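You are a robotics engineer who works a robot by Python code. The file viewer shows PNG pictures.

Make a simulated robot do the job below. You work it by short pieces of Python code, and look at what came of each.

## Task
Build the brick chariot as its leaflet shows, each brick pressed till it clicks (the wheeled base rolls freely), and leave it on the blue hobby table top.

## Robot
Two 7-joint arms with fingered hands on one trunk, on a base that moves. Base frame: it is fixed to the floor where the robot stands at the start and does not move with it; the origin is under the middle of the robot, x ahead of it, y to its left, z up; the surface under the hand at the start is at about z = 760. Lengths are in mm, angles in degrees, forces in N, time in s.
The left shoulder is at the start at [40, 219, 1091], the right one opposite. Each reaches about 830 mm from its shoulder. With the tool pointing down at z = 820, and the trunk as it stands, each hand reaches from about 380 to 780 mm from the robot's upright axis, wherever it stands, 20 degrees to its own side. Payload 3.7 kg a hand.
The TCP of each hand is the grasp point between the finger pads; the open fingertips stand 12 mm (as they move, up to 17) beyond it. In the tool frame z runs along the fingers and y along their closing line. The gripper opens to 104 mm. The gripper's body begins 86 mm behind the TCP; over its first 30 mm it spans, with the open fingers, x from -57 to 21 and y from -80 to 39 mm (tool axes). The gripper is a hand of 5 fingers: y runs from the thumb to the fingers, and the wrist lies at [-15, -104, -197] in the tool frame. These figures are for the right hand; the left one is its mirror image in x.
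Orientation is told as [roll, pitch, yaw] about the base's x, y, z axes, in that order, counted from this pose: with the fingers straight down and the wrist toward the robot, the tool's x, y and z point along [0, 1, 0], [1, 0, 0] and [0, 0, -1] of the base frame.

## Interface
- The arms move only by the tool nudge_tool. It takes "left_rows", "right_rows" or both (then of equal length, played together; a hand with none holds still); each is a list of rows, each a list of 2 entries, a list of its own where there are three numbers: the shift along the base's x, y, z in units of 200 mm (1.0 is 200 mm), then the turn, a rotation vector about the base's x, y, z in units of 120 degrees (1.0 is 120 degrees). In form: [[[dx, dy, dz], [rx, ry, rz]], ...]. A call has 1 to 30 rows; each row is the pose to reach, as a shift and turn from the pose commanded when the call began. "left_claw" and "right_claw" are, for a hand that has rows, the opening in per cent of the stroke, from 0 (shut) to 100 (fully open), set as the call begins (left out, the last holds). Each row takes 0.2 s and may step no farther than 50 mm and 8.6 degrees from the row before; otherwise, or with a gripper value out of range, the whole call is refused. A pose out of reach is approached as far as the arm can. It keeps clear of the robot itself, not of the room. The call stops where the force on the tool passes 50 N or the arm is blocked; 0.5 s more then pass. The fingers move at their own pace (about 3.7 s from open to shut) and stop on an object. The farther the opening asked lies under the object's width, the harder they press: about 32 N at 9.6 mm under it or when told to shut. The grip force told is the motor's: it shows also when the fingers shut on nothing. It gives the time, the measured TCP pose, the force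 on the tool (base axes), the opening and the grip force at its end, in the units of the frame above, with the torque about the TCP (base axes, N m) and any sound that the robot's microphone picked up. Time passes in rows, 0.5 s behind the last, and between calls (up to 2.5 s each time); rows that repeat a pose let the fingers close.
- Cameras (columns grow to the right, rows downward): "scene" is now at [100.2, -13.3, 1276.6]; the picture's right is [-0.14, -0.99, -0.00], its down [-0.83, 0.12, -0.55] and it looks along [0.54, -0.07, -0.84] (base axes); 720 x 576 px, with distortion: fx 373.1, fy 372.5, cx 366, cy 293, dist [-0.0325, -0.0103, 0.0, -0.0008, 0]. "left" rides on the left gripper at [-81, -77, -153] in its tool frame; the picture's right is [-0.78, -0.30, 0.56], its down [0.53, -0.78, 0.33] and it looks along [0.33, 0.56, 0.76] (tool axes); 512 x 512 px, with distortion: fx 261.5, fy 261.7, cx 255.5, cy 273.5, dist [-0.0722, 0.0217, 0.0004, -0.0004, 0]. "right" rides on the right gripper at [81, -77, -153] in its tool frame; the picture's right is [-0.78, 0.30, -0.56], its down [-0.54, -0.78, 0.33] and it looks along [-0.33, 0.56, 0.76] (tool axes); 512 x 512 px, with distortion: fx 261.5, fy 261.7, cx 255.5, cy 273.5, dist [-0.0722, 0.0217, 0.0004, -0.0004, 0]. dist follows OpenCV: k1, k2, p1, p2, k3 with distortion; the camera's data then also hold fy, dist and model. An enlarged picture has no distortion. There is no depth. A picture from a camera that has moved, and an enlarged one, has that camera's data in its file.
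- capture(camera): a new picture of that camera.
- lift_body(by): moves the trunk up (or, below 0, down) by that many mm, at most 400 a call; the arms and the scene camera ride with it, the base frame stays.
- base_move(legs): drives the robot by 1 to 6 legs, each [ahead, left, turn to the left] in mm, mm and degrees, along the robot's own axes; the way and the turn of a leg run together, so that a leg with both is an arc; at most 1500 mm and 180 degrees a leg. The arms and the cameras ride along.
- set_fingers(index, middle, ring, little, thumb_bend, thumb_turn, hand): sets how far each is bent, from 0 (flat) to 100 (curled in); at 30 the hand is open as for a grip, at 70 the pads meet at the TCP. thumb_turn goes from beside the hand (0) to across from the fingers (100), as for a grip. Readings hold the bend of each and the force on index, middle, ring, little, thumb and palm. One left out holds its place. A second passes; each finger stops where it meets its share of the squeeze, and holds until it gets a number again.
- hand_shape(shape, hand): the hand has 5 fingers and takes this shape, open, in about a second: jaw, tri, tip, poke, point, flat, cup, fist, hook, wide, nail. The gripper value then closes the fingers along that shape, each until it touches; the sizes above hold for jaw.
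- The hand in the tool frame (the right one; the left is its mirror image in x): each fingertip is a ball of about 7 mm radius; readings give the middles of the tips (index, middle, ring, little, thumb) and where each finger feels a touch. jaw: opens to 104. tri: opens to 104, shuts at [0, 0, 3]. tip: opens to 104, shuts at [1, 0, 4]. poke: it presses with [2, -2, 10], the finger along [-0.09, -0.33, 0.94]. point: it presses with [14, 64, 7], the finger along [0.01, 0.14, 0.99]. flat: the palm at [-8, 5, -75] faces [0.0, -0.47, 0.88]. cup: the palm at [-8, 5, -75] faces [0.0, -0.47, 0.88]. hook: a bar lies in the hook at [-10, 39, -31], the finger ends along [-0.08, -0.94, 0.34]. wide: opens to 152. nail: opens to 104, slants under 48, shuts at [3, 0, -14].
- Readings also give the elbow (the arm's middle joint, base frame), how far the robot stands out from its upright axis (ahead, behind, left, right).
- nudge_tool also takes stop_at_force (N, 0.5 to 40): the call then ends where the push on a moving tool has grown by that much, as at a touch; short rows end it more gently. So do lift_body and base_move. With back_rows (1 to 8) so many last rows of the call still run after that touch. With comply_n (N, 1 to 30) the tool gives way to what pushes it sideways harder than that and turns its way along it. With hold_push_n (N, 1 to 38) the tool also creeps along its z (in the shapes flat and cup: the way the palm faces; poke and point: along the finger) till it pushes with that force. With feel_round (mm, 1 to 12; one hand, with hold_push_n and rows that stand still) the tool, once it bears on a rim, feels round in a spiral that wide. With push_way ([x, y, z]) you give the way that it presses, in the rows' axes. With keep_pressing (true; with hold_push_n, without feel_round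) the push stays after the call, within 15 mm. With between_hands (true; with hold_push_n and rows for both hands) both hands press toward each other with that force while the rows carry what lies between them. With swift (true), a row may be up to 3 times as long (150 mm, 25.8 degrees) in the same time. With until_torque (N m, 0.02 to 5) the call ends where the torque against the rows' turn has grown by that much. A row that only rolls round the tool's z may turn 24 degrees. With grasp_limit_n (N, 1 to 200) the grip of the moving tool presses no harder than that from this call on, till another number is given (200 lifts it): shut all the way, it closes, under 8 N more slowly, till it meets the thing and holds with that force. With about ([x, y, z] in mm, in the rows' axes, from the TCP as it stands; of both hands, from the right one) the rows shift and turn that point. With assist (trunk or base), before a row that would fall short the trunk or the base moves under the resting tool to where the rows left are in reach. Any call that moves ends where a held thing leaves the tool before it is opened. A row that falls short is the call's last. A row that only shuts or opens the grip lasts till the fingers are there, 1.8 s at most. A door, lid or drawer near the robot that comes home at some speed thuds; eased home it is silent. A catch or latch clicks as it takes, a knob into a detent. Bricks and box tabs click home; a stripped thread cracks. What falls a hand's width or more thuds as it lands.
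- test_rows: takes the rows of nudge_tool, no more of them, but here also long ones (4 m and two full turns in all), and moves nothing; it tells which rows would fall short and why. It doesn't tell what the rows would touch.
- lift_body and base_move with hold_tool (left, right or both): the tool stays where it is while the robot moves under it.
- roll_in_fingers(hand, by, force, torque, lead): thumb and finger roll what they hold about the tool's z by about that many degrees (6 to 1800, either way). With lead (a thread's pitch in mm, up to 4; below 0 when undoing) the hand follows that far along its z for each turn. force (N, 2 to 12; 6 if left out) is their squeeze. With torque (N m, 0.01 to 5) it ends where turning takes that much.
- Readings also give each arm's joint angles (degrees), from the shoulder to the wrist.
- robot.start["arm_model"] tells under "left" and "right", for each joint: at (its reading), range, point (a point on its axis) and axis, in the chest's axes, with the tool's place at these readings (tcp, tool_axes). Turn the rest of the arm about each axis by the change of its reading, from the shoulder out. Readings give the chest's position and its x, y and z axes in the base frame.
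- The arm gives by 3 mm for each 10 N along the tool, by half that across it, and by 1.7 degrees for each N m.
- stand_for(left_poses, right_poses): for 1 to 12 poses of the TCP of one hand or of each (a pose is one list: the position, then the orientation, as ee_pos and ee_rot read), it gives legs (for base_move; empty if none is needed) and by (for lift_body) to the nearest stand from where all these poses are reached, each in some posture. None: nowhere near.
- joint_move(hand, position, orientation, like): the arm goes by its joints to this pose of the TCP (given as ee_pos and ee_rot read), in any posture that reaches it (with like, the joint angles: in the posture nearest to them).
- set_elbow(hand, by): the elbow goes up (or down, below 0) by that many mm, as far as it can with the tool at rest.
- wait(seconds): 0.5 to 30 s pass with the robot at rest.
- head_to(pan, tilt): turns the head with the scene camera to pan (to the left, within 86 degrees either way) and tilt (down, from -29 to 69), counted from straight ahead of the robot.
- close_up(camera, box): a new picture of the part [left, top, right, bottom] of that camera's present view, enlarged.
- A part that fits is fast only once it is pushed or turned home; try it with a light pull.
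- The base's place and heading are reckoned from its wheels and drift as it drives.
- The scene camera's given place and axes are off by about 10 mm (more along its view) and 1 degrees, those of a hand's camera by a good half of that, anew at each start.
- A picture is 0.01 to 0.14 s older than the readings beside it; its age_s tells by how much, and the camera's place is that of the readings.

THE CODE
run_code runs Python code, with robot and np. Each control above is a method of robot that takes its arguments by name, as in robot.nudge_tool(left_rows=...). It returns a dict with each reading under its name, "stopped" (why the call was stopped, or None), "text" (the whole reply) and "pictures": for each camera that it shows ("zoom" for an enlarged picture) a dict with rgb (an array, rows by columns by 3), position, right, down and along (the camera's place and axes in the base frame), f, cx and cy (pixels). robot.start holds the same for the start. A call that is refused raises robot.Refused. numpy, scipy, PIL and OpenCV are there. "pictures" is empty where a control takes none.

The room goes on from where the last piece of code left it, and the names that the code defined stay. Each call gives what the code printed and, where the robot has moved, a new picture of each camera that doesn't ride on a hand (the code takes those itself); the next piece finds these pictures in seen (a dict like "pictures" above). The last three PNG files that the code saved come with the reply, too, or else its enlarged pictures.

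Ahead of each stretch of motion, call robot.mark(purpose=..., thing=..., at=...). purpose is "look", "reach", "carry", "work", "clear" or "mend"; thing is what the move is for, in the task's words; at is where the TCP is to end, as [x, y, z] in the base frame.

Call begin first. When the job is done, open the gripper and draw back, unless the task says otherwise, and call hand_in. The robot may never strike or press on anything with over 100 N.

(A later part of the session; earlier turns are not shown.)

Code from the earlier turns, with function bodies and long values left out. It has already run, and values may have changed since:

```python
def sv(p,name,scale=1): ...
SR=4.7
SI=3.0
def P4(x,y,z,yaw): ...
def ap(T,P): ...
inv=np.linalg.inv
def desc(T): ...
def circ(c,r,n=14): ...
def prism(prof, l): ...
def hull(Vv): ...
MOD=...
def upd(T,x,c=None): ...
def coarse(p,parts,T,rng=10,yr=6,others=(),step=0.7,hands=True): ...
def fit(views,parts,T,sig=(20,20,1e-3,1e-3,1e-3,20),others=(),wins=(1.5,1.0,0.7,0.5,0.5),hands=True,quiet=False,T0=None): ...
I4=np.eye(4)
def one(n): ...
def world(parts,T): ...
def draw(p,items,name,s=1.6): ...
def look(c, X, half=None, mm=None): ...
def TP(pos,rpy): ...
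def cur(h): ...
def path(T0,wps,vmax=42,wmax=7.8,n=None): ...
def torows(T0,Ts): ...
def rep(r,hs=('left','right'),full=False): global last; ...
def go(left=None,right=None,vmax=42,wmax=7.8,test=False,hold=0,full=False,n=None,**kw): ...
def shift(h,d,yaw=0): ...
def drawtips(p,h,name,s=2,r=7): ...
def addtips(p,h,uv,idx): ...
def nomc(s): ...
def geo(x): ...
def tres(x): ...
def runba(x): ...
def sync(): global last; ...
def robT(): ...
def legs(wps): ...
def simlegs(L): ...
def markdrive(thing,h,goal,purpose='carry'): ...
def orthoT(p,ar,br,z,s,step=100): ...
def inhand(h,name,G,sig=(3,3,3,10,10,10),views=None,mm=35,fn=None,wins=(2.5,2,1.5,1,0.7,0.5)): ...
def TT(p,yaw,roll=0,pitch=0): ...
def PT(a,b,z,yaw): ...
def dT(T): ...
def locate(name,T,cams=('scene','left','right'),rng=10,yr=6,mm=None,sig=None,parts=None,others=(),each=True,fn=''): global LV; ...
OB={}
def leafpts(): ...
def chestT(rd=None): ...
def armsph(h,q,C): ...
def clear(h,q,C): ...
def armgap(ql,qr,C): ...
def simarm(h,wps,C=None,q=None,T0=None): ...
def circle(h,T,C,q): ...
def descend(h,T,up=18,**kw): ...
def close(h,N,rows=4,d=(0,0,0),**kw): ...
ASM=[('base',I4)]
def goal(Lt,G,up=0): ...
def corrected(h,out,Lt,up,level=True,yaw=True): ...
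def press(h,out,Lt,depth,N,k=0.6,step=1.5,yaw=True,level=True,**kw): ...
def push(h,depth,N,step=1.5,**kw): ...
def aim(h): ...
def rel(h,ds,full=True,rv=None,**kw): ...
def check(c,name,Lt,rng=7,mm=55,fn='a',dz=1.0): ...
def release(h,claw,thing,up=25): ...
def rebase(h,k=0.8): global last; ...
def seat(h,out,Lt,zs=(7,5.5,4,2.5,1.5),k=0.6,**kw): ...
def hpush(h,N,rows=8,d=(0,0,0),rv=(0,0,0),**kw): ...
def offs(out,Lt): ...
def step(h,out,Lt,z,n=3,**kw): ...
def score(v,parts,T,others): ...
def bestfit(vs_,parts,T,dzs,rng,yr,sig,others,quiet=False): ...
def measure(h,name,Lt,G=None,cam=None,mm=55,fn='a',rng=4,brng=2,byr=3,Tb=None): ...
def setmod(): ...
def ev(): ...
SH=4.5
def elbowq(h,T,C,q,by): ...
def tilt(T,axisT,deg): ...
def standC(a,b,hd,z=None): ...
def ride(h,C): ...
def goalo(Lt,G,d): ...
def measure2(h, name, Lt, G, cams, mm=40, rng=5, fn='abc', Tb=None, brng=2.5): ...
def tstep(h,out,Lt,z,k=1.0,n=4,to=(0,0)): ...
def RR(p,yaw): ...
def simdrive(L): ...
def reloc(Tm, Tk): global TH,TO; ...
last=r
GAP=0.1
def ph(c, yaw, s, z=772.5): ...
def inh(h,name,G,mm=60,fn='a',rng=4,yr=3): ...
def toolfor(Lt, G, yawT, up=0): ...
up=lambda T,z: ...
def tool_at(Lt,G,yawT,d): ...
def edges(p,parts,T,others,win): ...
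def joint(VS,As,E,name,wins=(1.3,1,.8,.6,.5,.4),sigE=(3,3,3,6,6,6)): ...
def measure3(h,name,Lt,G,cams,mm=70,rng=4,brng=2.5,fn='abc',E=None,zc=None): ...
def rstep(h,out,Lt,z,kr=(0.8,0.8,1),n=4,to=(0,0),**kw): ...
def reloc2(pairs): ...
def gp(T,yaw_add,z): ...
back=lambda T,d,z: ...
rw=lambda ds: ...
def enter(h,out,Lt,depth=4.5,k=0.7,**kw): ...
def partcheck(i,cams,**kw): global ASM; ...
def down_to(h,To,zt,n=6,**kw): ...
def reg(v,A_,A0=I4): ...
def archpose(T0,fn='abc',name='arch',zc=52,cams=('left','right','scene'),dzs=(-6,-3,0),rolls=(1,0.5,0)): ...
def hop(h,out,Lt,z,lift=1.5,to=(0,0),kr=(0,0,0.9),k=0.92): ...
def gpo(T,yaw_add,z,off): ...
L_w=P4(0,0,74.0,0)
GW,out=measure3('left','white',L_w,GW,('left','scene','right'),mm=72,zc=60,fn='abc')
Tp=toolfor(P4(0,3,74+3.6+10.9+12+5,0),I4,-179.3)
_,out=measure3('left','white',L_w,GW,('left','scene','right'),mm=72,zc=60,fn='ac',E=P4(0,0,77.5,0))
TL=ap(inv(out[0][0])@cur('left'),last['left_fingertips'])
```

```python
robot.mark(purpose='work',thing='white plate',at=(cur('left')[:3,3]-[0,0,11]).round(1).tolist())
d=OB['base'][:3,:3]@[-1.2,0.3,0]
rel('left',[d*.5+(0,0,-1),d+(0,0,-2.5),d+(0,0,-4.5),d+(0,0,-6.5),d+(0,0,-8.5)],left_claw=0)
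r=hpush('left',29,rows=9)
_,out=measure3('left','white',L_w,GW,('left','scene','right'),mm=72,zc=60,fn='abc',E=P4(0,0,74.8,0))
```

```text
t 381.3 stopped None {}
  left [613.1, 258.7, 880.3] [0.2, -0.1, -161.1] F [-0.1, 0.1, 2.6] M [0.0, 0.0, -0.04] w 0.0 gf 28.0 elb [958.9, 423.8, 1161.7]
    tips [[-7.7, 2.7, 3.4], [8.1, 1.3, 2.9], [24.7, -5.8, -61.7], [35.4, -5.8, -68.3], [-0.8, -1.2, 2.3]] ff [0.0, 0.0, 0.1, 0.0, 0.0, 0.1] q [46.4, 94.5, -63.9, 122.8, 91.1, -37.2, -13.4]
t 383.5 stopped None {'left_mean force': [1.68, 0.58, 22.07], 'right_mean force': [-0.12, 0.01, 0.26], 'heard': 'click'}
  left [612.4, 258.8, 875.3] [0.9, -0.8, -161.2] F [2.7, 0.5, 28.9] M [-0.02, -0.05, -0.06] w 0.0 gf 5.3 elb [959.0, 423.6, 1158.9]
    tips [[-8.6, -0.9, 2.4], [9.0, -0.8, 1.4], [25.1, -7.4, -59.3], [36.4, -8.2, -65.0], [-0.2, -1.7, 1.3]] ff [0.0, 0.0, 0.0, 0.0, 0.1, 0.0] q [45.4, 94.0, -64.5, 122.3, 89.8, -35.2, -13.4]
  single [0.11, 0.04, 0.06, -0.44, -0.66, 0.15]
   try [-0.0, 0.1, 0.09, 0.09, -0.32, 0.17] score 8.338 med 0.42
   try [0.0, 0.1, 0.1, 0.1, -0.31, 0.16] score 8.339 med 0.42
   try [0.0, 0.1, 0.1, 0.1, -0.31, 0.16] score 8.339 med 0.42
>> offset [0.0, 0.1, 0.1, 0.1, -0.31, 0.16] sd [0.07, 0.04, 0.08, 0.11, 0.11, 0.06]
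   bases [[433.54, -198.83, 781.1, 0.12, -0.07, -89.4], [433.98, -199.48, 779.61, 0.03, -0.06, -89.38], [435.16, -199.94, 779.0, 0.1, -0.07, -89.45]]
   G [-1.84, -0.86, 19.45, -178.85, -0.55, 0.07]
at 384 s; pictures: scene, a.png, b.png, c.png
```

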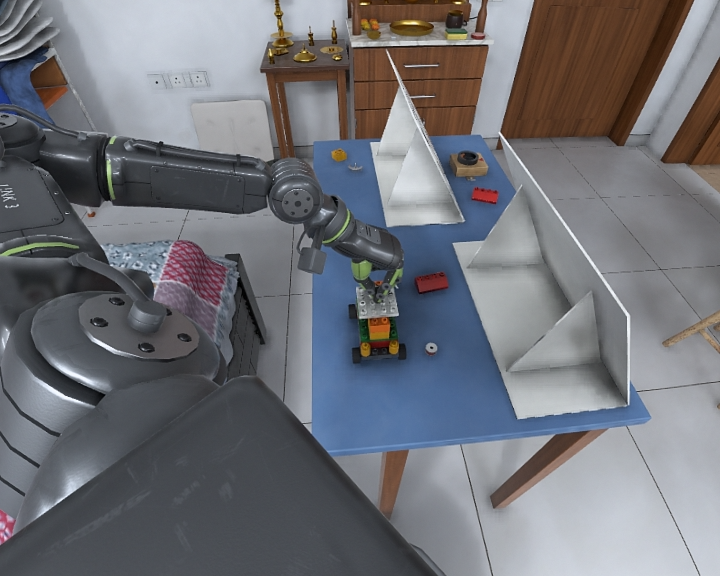

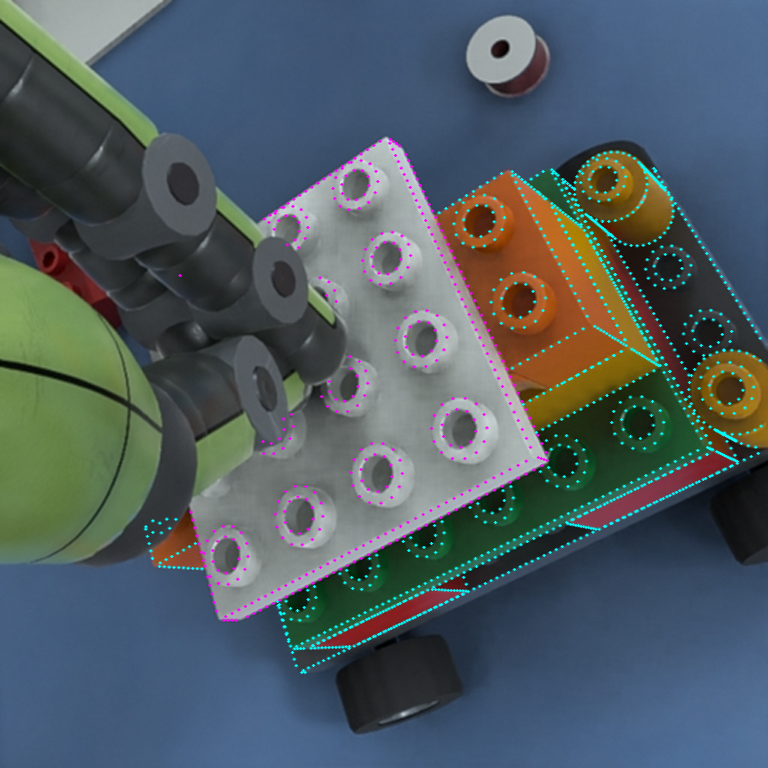

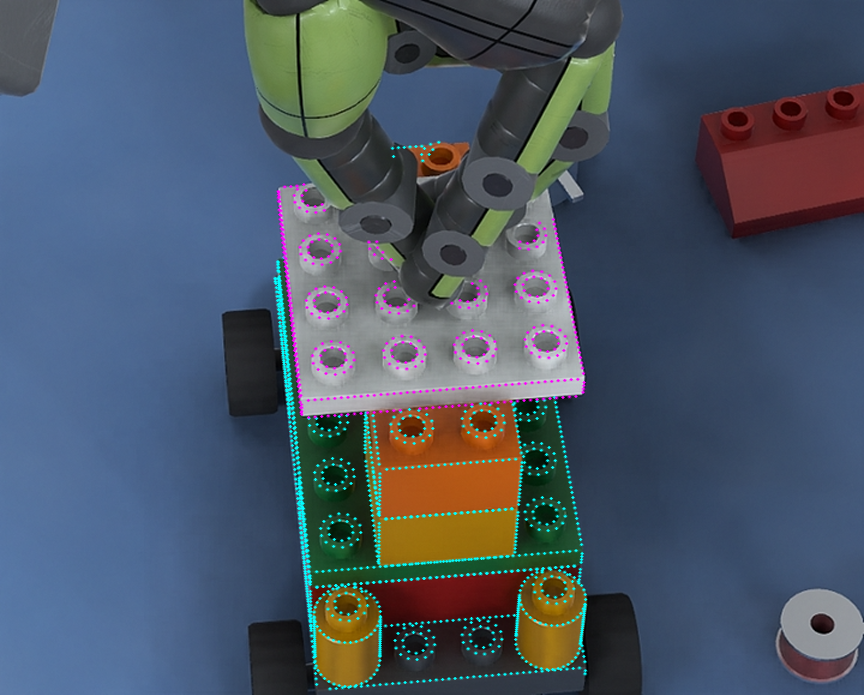

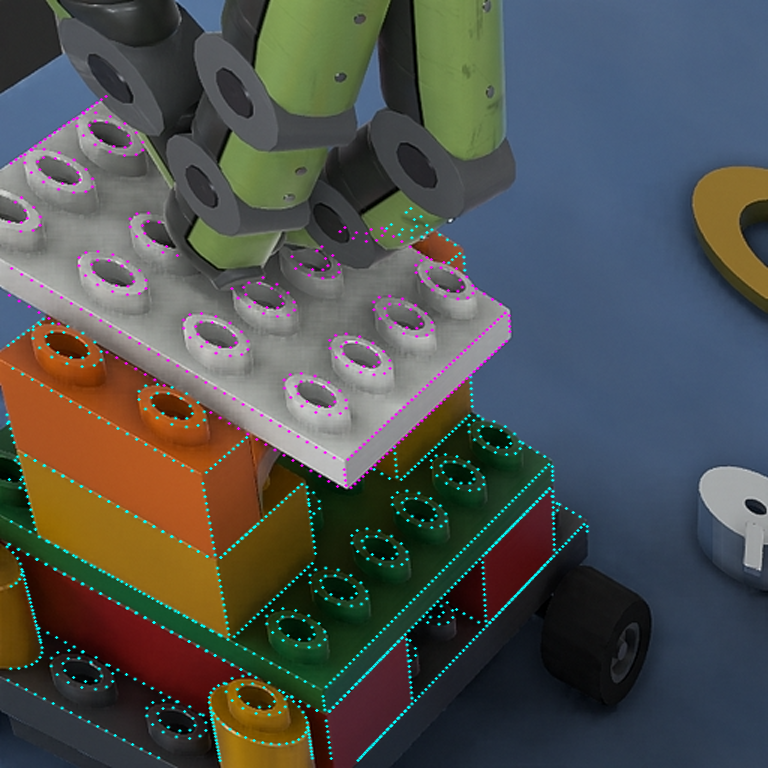

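```python
ASM.append(('white',L_w))
robot.mark(purpose='clear',thing='white plate',at=(cur('left')[:3,3]+[0,0,25]).round(1).tolist())
rel('left',[(0,0,6),(0,0,12),(0,0,18),(0,0,28),(0,0,42)],full=False)
Tl=gpo(OB['slope2'],180,774,3.5)
wl=[TT((385,-275,900),185),up(Tl,85),up(Tl,26)];simarm('left',wl+[Tl])
robot.mark(purpose='reach',thing='first red slope',at=Tl[:3,3].round(1).tolist())
r=go(left=wl,left_claw=73,hold=1,full=True,vmax=24);sync()
OB['slope2']=locate('slope',OB['slope2'],cams=('left',),rng=5,yr=3,fn='a',mm=75,sig=(20,20,3,1e-3,1e-3,20))
print(desc(inv(cur('left'))@OB['slope2']));sv(look('scene',Tl[:3,3],mm=130),'b.png',1.3)
```

```text
t 385.7 stopped None {}
  left [613.9, 258.1, 901.4] [0.2, 0.0, -161.3] F [0.0, -0.5, 0.7] M [-0.02, -0.01, 0.0] w 0.0 gf 2.3 elb [960.1, 426.2, 1168.3]
left err 0 clear 43 elbowT [ 675. -195. 1036.] q [ 48.  59. -61.  81.  79. -42. -14.]
t 389.1 stopped None {}
  left [527.4, 111.0, 801.5] [0.1, 0.0, -152.1] F [-0.7, -0.2, 0.1] M [-0.02, 0.02, 0.01] w 75.4 gf 0.0 elb [846.1, 340.2, 1051.6]
    tips [[-8.1, 45.0, 4.0], [9.0, 45.3, 4.5], [25.5, -6.8, -55.1], [37.6, -8.0, -61.9], [0.0, -46.2, 2.7]] ff [0.0, 0.0, 0.1, 0.0, 0.0, 0.0] q [50.0, 61.3, -61.1, 84.7, 80.5, -44.8, -13.3]
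slope [525.77, 112.75, 758.04, -0.0, -0.0, 28.01] inl 260/337 med 0.25 sd [0.05, 0.16, 0.27, 0.0, 0.0, 0.11]
   in T [306.8, -312.18, 758.04, -0.0, -0.0, 10.01]
[-1.64, 0.69, 43.18, -179.9, 0.14, -90.05]
at 389 s; pictures: scene, a.png, b.png
```

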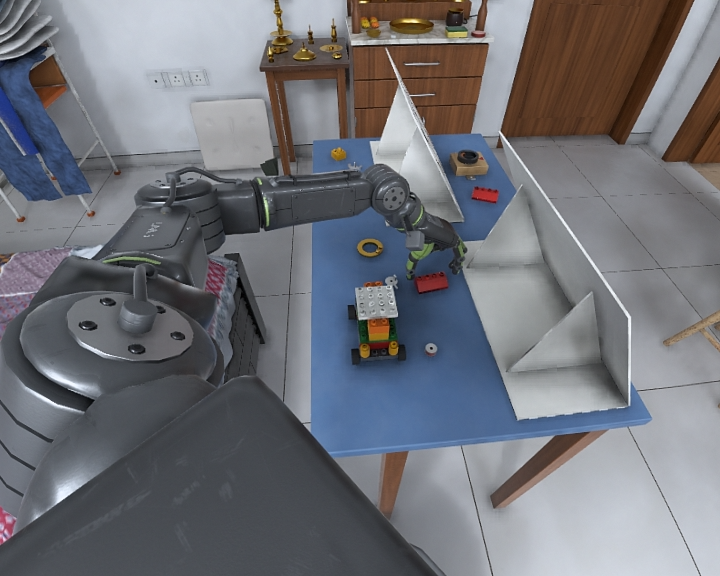

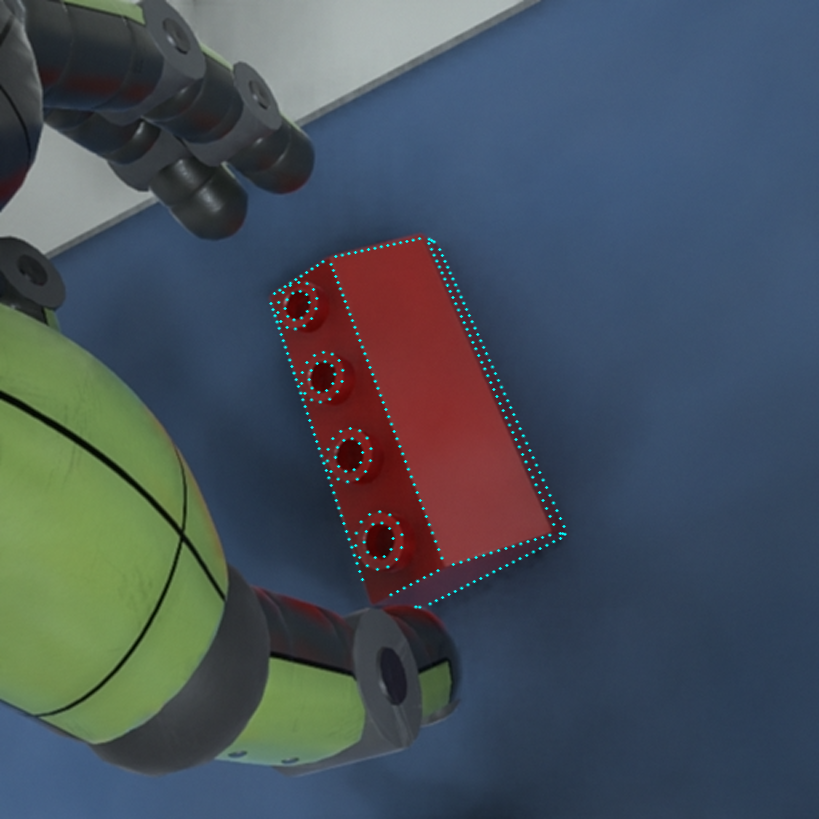

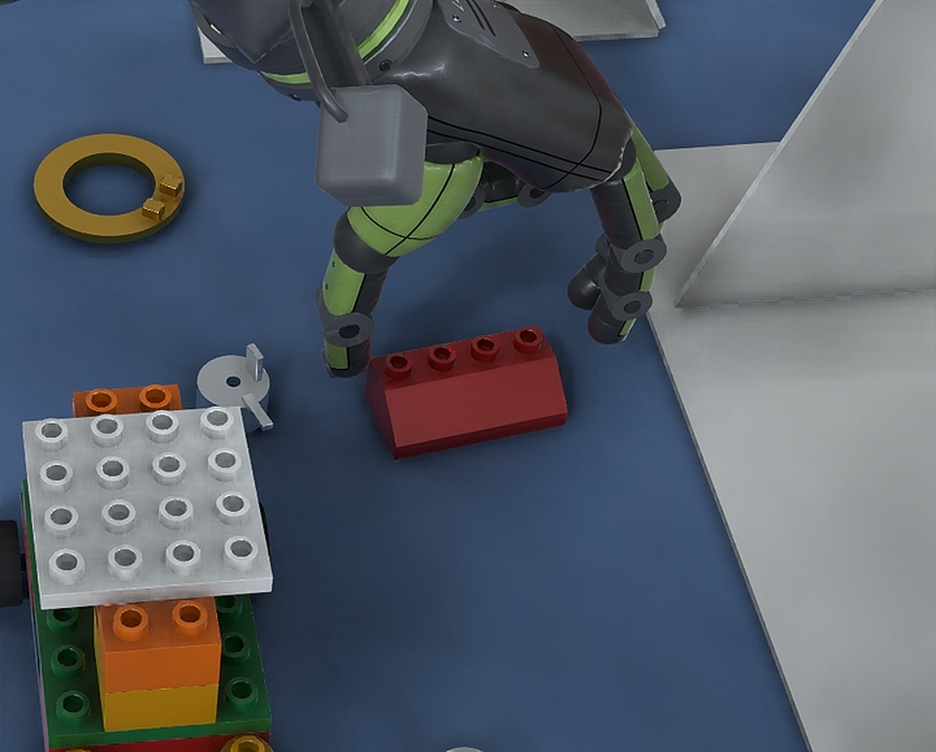

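```python
def mkslope(lip,y0=0.0):
    l=32-GAP;w=16-GAP;h=19.2;studs=[((i-1.5)*16,-8) for i in range(4)];E,Vv=prism([(-w,0),(w,0),(w,lip),(y0,h),(-w,h)],l)
    for s in studs: E+=[circ((*s,h+SH),SR),circ((*s,h+SH),SI,10)]
    return dict(MOD['slope'],P=np.concatenate([e[0] for e in E]),D=np.concatenate([e[1] for e in E]),H=hull(Vv),V=Vv)
vv=[look(c,ap(OB['slope2'],[0,0,10]),mm=48) for c in('left','scene','right')];res_=[]
for lip in (4.8,5.4,5.8,6.1,6.4,6.8,7.2):
    MOD['slope']=mkslope(lip);sc=[]
    for v in vv:
        T=bestfit([v],one('slope'),OB['slope2'],(0,),3,0,(20,20,2,1e-3,1e-3,20),(),quiet=True);sc.append(score(v,one('slope'),T,()))
    res_.append((sum(sc),lip));print(lip,np.round(sc,3))
MOD['slope']=mkslope(max(res_)[1])
OB['slope2']=locate('slope',OB['slope2'],cams=('left',),rng=2,yr=1.5,mm=60,sig=(20,20,3,1e-3,1e-3,20))
def down_to(h,To,g0,**kw):
    g=(inv(cur(h))@To)[:3,3];d=cur(h)[:3,:3]@(g-g0)
    return rel(h,[d*f for f in (0.15,0.42,0.68,0.87,0.97,1.0)],full=False,**kw)
down_to('left',OB['slope2'],[-3.0,-0.6,15.6],left_claw=69)
Gx=inh('left','slope',inv(cur('left'))@OB['slope2'],mm=60,fn='a',rng=3)
close('left',16,rows=3,d=(0,0,-np.clip(Gx[2,3]-15.6,-1.5,1.5)))
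GS=inh('left','slope',inv(cur('left'))@OB['slope2'],mm=60,fn='b',rng=3,yr=4.5);print(last['left_touch'])
```

```text
4.8 [2.763 2.899 3.018]
5.4 [2.862 2.963 3.062]
5.8 [2.924 3.075 3.175]
6.1 [2.968 3.16  3.275]
6.4 [3.008 3.175 3.277]
6.8 [3.028 3.176 3.283]
7.2 [3.027 3.174 3.288]
slope [525.85, 112.85, 758.12, -0.0, -0.0, 27.97] inl 315/337 med 0.23 sd [0.04, 0.1, 0.19, 0.0, 0.0, 0.08]
   in T [306.91, -312.11, 758.12, -0.0, -0.0, 9.97]
t 390.6 stopped None {}
  left [526.3, 109.8, 772.7] [0.1, 0.0, -152.2] F [-0.2, -0.4, 0.8] M [0.03, 0.02, 0.01] w 72.3 gf 0.0 elb [836.9, 340.6, 1037.3]
slope [524.53, 112.54, 758.04, 0.07, 0.79, 27.44] inl 270/298 med 0.30 sd [0.12, 0.18, 0.26, 0.26, 0.29, 0.15]
   G [-3.36, -0.1, 15.86, -179.8, -0.72, -89.56]
t 392.4 stopped None {'left_mean force': [-0.48, -0.27, 0.61], 'right_mean force': [-0.04, 0.18, 0.34]}
  left [525.8, 109.7, 772.6] [0.1, 0.0, -152.1] F [0.5, 0.0, 1.5] M [-0.04, 0.04, 0.04] w 57.4 gf 16.2 elb [836.9, 340.6, 1037.3]
    tips [[-8.5, 33.5, 3.6], [9.2, 34.9, 3.8], [24.7, -7.2, -62.0], [36.5, -7.8, -67.6], [-0.1, -39.4, 2.5]] ff [8.3, 7.8, 0.1, 0.0, 15.9, 0.0] q [47.7, 59.1, -61.5, 81.1, 80.5, -41.9, -15.8]
slope [524.91, 112.97, 758.61, 0.09, 0.25, 27.05] inl 251/273 med 0.25 sd [0.13, 0.19, 0.26, 0.27, 0.31, 0.15]
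   G [-3.44, -1.1, 15.15, -179.77, -0.12, -89.15]
[[-8.4, 30.3, 4.0], [9.7, 29.5, 3.7], None, None, [0.5, -33.4, 2.7]]
at 392 s; pictures: scene, a.png, b.png
```

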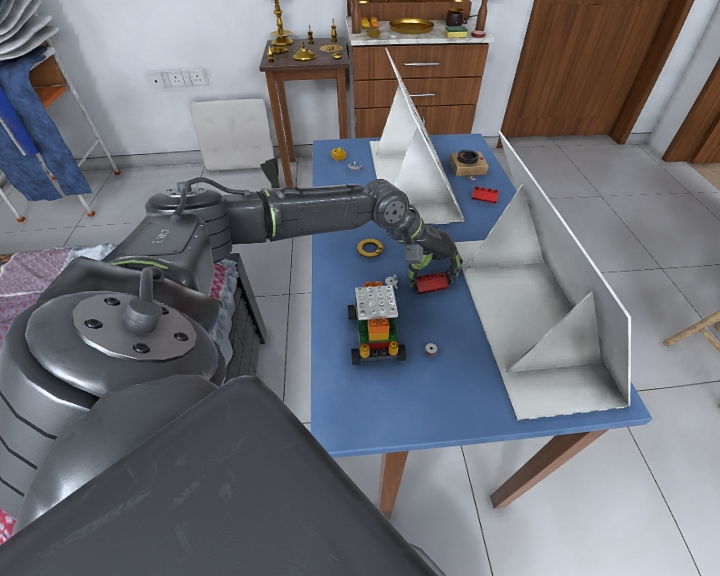

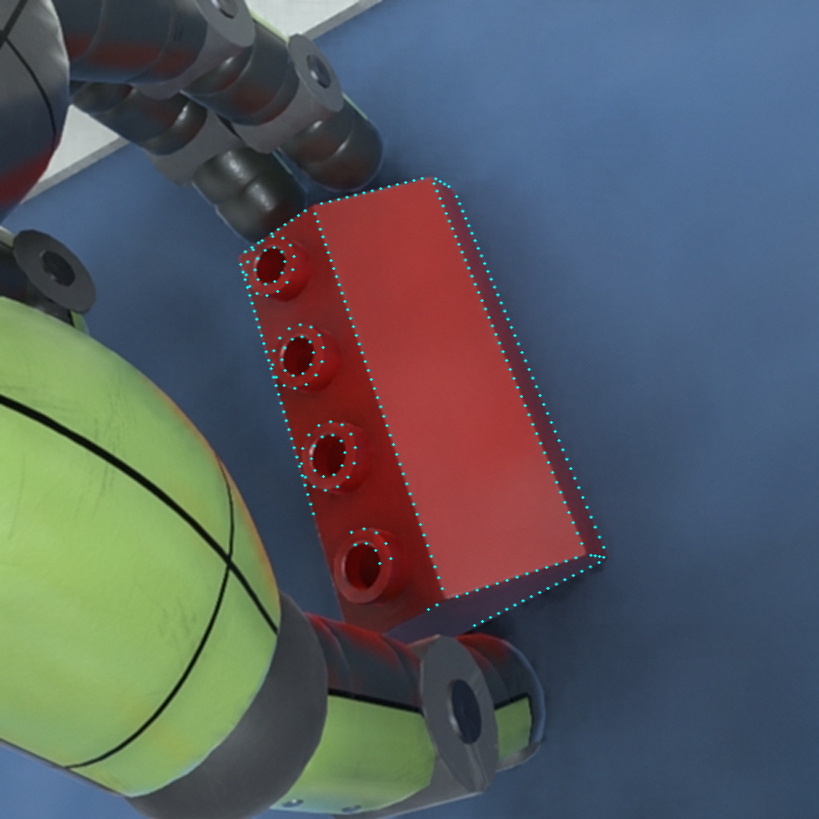

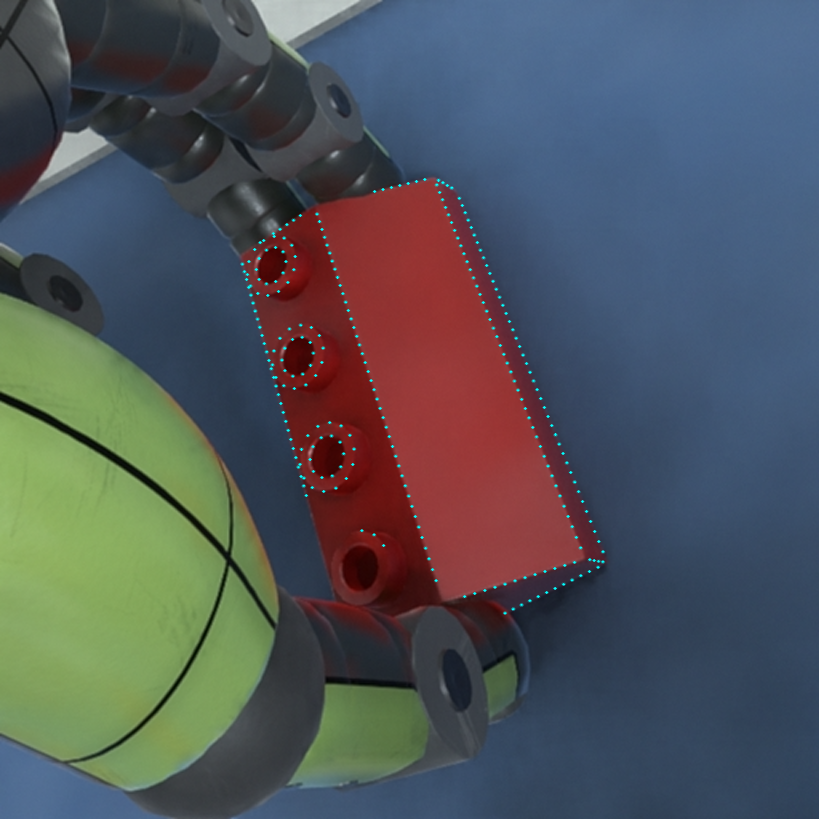

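```python
MOD['slope']=mkslope(6.7)
L_sn=P4(-16,0,80.4,90);L_sf=P4(16,0,80.4,-90)
OB['base']=locate('base',OB['base'],cams=('scene',),rng=4,yr=1.5,mm=90,parts=ASM)
Tl=goal(L_sn,GS);Tl=toolfor(L_sn,GS,dT(Tl)[5]-90);print(dT(Tl),desc(inv(OB['base'])@Tl@GS))
robot.mark(purpose='carry',thing='first red slope',at=Tl[:3,3].round(1).tolist())
wl=[shift('left',(0,0,40)),TT((335,-290,890),188),TT((400,-215,915),183),up(Tl,28),up(Tl,10)];simarm('left',wl)
r=go(left=wl,vmax=26,hold=1);sync()
GS,out=measure3('left','slope',L_sn,GS,('left','scene','right'),mm=68,zc=72,fn='abc')
```

```text
white [611.5, 261.13, 780.8, -0.0, -0.0, -71.36] inl 1626/1967 med 0.48 sd [0.02, 0.03, 0.0, 0.0, 0.0, 0.04]
   in T [434.19, -197.55, 780.8, -0.0, -0.0, -89.36]
[433.01, -185.02, 876.35, -180.0, 0.0, -88.51] [-16.0, -0.0, 80.4, 0.23, 0.12, 90.0]
left err 0 clear 50 elbowT [ 816. -150. 1164.] q [ 45.  95. -62. 127.  87. -38.  -7.]
t 395.4 stopped None {}
  left [607.9, 273.5, 886.2] [0.1, 0.1, -160.6] F [0.4, 0.7, -0.3] M [-0.01, 0.01, 0.04] w 57.2 gf 16.1 elb [958.4, 431.3, 1168.2]
  single [-0.85, 2.08, 9.06, -0.54, -0.41, 0.33]
   try [-1.27, 2.73, 10.04, -0.06, -0.26, 0.49] score 8.581 med 0.40
   try [-1.27, 2.73, 10.04, -0.06, -0.27, 0.49] score 8.580 med 0.40
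   try [-1.27, 2.73, 10.03, -0.06, -0.27, 0.48] score 8.579 med 0.40
>> offset [-1.27, 2.73, 10.04, -0.06, -0.26, 0.49] sd [0.1, 0.08, 0.1, 0.21, 0.24, 0.14]
   bases [[434.41, -197.09, 781.59, 0.23, 0.17, -89.33], [434.12, -198.21, 779.81, 0.06, 0.4, -89.34], [435.07, -199.0, 779.12, -0.13, 0.23, -89.3]]
   G [-3.7, -1.42, 15.07, -179.92, 0.13, -89.57]
at 395 s; pictures: scene, a.png, b.png, c.png
```

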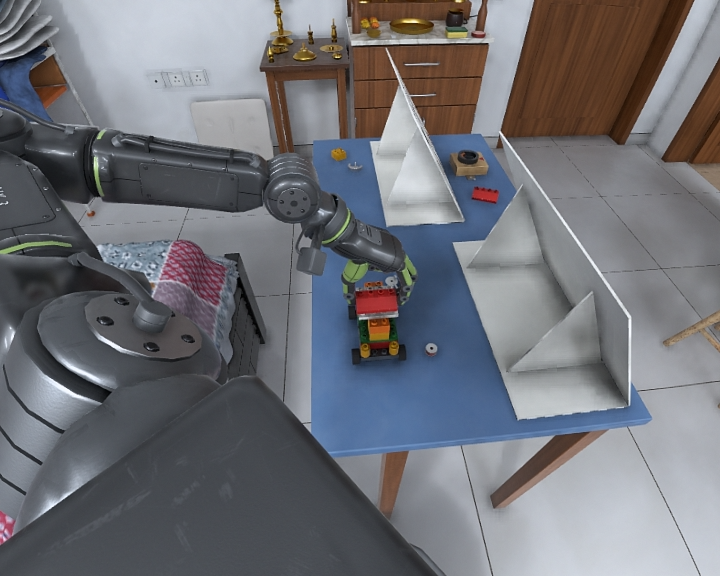

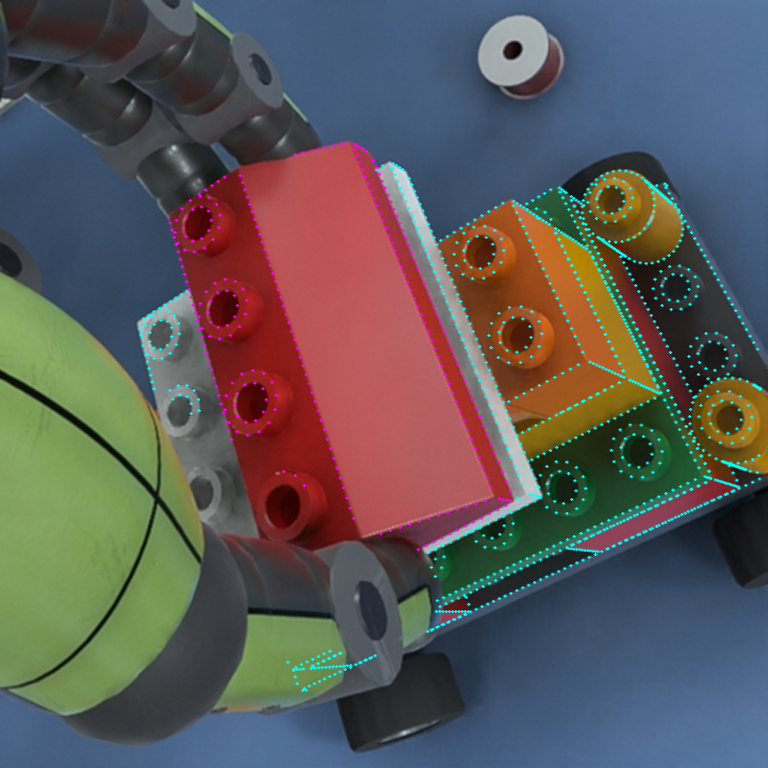

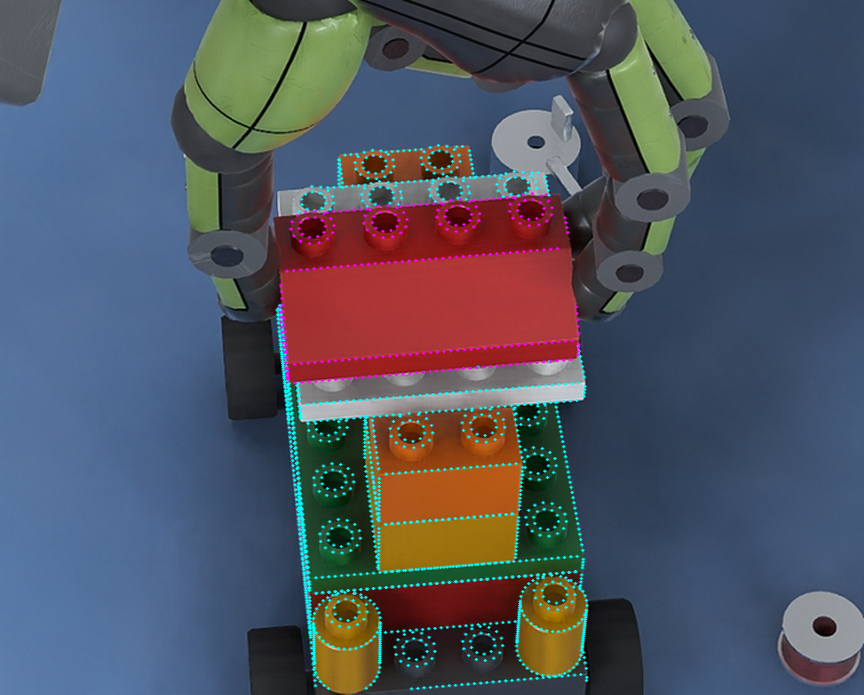

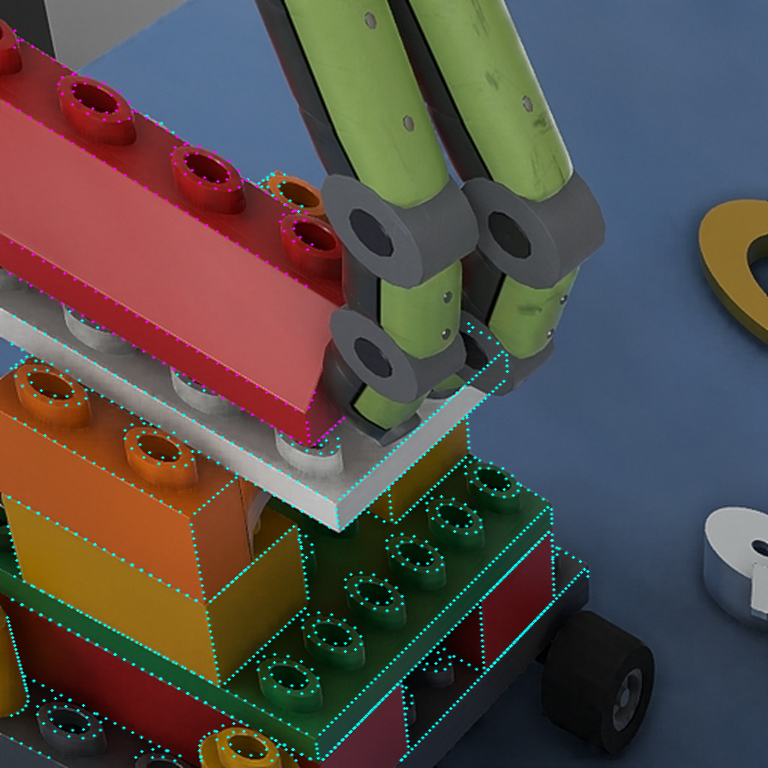

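```python
rstep('left',out,L_sn,5.3,kr=(0,0,0.7),n=6,to=(0.05,0.2))
GS,out=measure3('left','slope',L_sn,GS,('left','scene','right'),mm=68,zc=72,fn='a')
```

```text
t 396.9 stopped None {}
  left [606.8, 269.3, 881.3] [0.1, 0.2, -161.1] F [0.6, 0.4, 0.2] M [0.0, 0.02, 0.04] w 57.2 gf 15.7 elb [956.5, 422.4, 1165.6]
  single [1.47, -1.27, 3.76, -0.71, -0.4, -0.5]
   try [1.03, -0.6, 4.82, 0.05, -0.18, -0.25] score 8.625 med 0.42
   try [1.03, -0.6, 4.82, 0.05, -0.18, -0.25] score 8.624 med 0.42
   try [1.03, -0.6, 4.81, 0.05, -0.18, -0.26] score 8.624 med 0.41
>> offset [1.03, -0.6, 4.82, 0.05, -0.18, -0.25] sd [0.1, 0.07, 0.1, 0.2, 0.25, 0.14]
   bases [[434.12, -197.69, 779.48, 0.25, 0.25, -89.38], [434.16, -197.98, 780.09, 0.08, 0.4, -89.33], [435.02, -199.01, 779.15, -0.12, 0.23, -89.32]]
   G [-3.64, -1.49, 14.95, -179.93, 0.22, -89.37]
at 397 s; pictures: scene, a.png
```

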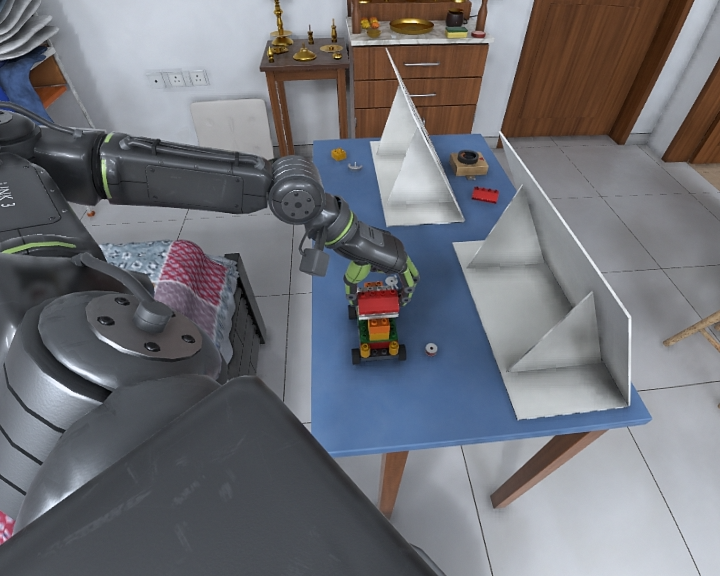

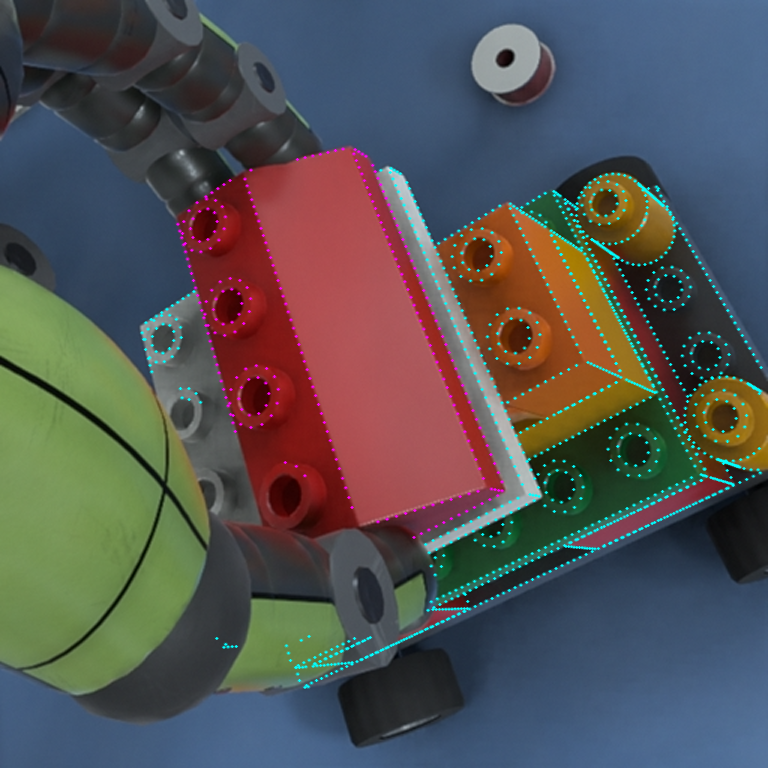

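```python
tstep('left',out,L_sn,4.9,k=0.6,to=(0.1,0))
GS,out=measure3('left','slope',L_sn,GS,('left','scene','right'),mm=68,zc=72,fn='a')
o=offs(out,L_sn)
if abs(o[1])<0.35 and -0.25<o[0]<0.5:
    robot.mark(purpose='work',thing='first red slope',at=(cur('left')[:3,3]-[0,0,4.9]).round(1).tolist())
    rel('left',[(0,0,-z) for z in (0.6,1.4,2.4,3.6,5.0)])
    GS,out=measure3('left','slope',L_sn,GS,('left','scene','right'),mm=68,zc=72,fn='a')
```

```text
t 397.7 stopped None {}
  left [606.7, 269.3, 881.3] [0.1, 0.2, -161.1] F [-0.1, 0.0, -0.3] M [-0.01, 0.01, 0.0] w 57.2 gf 15.9 elb [956.5, 422.4, 1165.6]
  single [1.4, -1.29, 3.75, -0.62, -0.36, -0.47]
   try [0.95, -0.69, 4.78, -0.08, -0.16, -0.33] score 8.627 med 0.41
   try [0.95, -0.69, 4.78, -0.08, -0.16, -0.33] score 8.628 med 0.41
   try [0.96, -0.69, 4.77, -0.07, -0.16, -0.32] score 8.628 med 0.41
>> offset [0.96, -0.69, 4.77, -0.07, -0.16, -0.32] sd [0.1, 0.07, 0.1, 0.2, 0.25, 0.14]
   bases [[434.14, -197.64, 779.47, 0.25, 0.26, -89.37], [434.06, -198.24, 779.84, 0.07, 0.41, -89.34], [434.94, -198.84, 779.24, -0.11, 0.25, -89.3]]
   G [-3.62, -1.43, 15.02, -179.89, 0.1, -89.33]
at 398 s; pictures: scene, a.png
```

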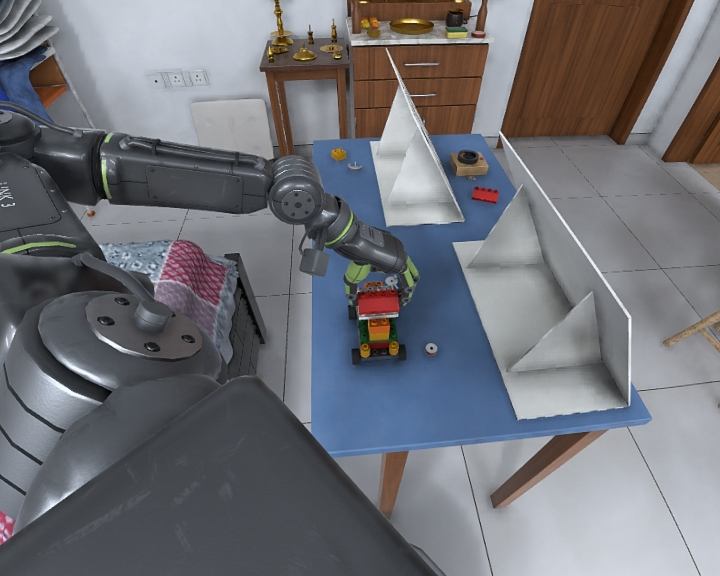

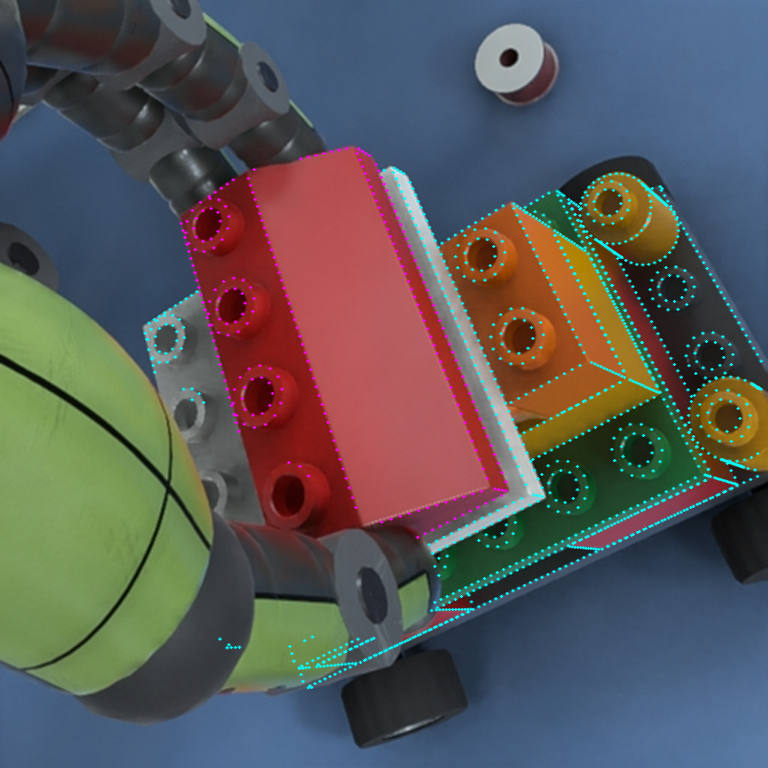

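```python
tstep('left',out,L_sn,4.6,k=0.55,to=(0.1,0))
GS,out=measure3('left','slope',L_sn,GS,('left','scene','right'),mm=68,zc=72,fn='a')
o=offs(out,L_sn)
if abs(o[1])<0.35 and -0.25<o[0]<0.5:
    robot.mark(purpose='work',thing='first red slope',at=(cur('left')[:3,3]-[0,0,4.9]).round(1).tolist())
    rel('left',[(0,0,-z) for z in (0.6,1.4,2.4,3.6,5.0)])
    GS,out=measure3('left','slope',L_sn,GS,('left','scene','right'),mm=68,zc=72,fn='a')
```

```text
t 398.6 stopped None {}
  left [607.2, 272.9, 883.1] [0.1, 0.1, -161.1] F [0.4, -0.8, -0.1] M [0.03, -0.01, 0.01] w 57.2 gf 15.7 elb [955.6, 423.8, 1167.0]
  single [0.51, -0.6, 4.5, -0.64, -0.39, -0.41]
   try [0.06, 0.01, 5.54, -0.08, -0.22, -0.28] score 8.642 med 0.42
   try [0.06, 0.01, 5.53, -0.08, -0.22, -0.28] score 8.642 med 0.42
   try [0.07, 0.01, 5.53, -0.08, -0.22, -0.28] score 8.643 med 0.42
>> offset [0.07, 0.01, 5.53, -0.08, -0.22, -0.28] sd [0.1, 0.07, 0.1, 0.2, 0.25, 0.15]
   bases [[432.97, -196.9, 779.54, 0.09, 0.27, -89.47], [434.13, -198.42, 779.67, 0.09, 0.4, -89.33], [435.08, -198.91, 779.18, -0.11, 0.23, -89.29]]
   G [-3.62, -1.45, 15.01, -179.93, 0.1, -89.32]
t 399.8 stopped None {}
  left [605.5, 270.2, 878.9] [0.2, 0.1, -161.0] F [1.3, 0.1, 3.9] M [0.06, -0.01, 0.0] w 57.2 gf 15.5 elb [953.5, 424.9, 1166.2]
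    tips [[-8.5, 33.5, 3.6], [8.4, 34.2, 4.1], [25.0, -5.1, -65.3], [36.4, -6.3, -70.2], [-0.1, -39.4, 2.5]] ff [8.0, 7.4, 0.1, 0.0, 16.8, 0.0] q [42.3, 94.4, -60.4, 125.4, 87.0, -36.7, -8.3]
  single [0.62, -0.84, 2.07, -0.9, 0.26, -0.47]
   try [0.1, -0.15, 3.17, -0.18, 0.48, -0.25] score 8.636 med 0.40
   try [0.1, -0.15, 3.17, -0.18, 0.47, -0.26] score 8.636 med 0.40
   try [0.11, -0.15, 3.17, -0.18, 0.47, -0.25] score 8.636 med 0.41
>> offset [0.1, -0.15, 3.17, -0.18, 0.48, -0.25] sd [0.1, 0.07, 0.09, 0.19, 0.25, 0.14]
   bases [[433.38, -198.91, 779.91, 0.25, 0.22, -89.29], [433.93, -198.55, 779.99, 0.08, 0.39, -89.3], [434.15, -198.39, 778.84, -0.08, 0.42, -89.26]]
   G [-3.79, -1.58, 14.6, -179.21, 0.07, -89.36]
at 400 s; pictures: scene, a.png
```

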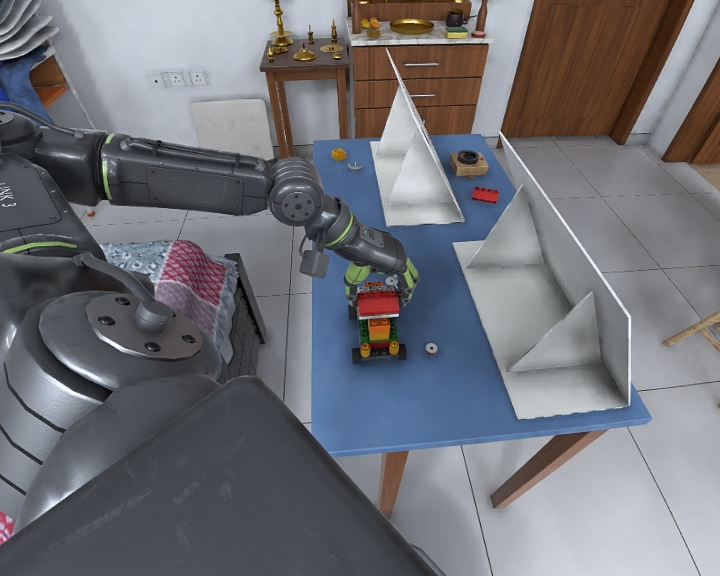

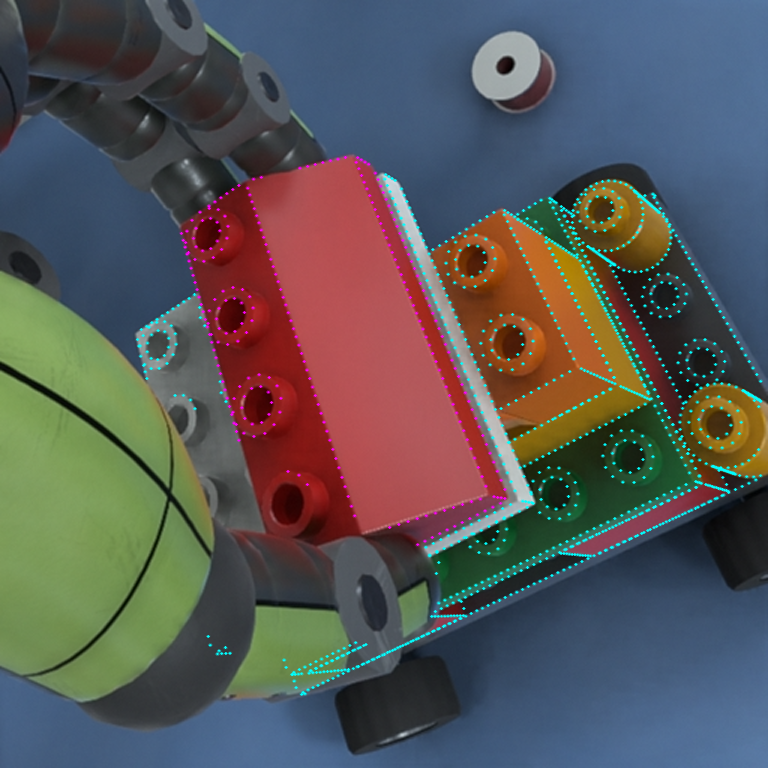

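```python
r=hpush('left',27,rows=9,grasp_limit_n=32)
GS,out=measure3('left','slope',L_sn,GS,('left','scene','right'),mm=68,zc=72,fn='abc',E=up(L_sn,0.7))
```

```text
t 402.0 stopped None {'left_mean force': [2.92, 0.76, 21.93], 'right_mean force': [-0.16, -0.04, 0.01], 'heard': 'click'}
  left [605.4, 270.6, 873.5] [0.7, -0.5, -160.9] F [3.6, 0.5, 25.3] M [0.05, -0.09, 0.02] w 49.0 gf 31.8 elb [954.8, 421.6, 1159.1]
    tips [[-8.6, 32.4, 3.4], [7.7, 33.1, 3.3], [24.9, -3.5, -65.0], [36.4, -6.3, -70.2], [-0.1, -39.4, 2.5]] ff [15.8, 15.3, 0.0, 0.1, 34.9, 0.0] q [41.4, 93.7, -60.9, 125.0, 85.2, -35.4, -7.6]
  single [0.7, -0.95, -1.46, -1.23, -0.14, -0.54]
   try [0.1, -0.13, -0.29, -0.26, 0.17, -0.2] score 8.520 med 0.40
   try [0.03, -0.11, -0.27, -0.22, 0.3, -0.13] score 8.531 med 0.40
   try [0.06, -0.12, -0.28, -0.23, 0.24, -0.15] score 8.532 med 0.40
>> offset [0.06, -0.12, -0.28, -0.23, 0.24, -0.15] sd [0.1, 0.07, 0.09, 0.2, 0.25, 0.15]
   bases [[433.71, -197.21, 780.86, 0.23, 0.22, -89.49], [433.92, -198.37, 779.79, 0.12, 0.36, -89.31], [434.58, -199.04, 779.07, -0.05, 0.32, -89.27]]
   G [-3.87, -2.75, 12.04, -178.88, 0.46, -89.34]
at 402 s; pictures: scene, a.png, b.png, c.png
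```

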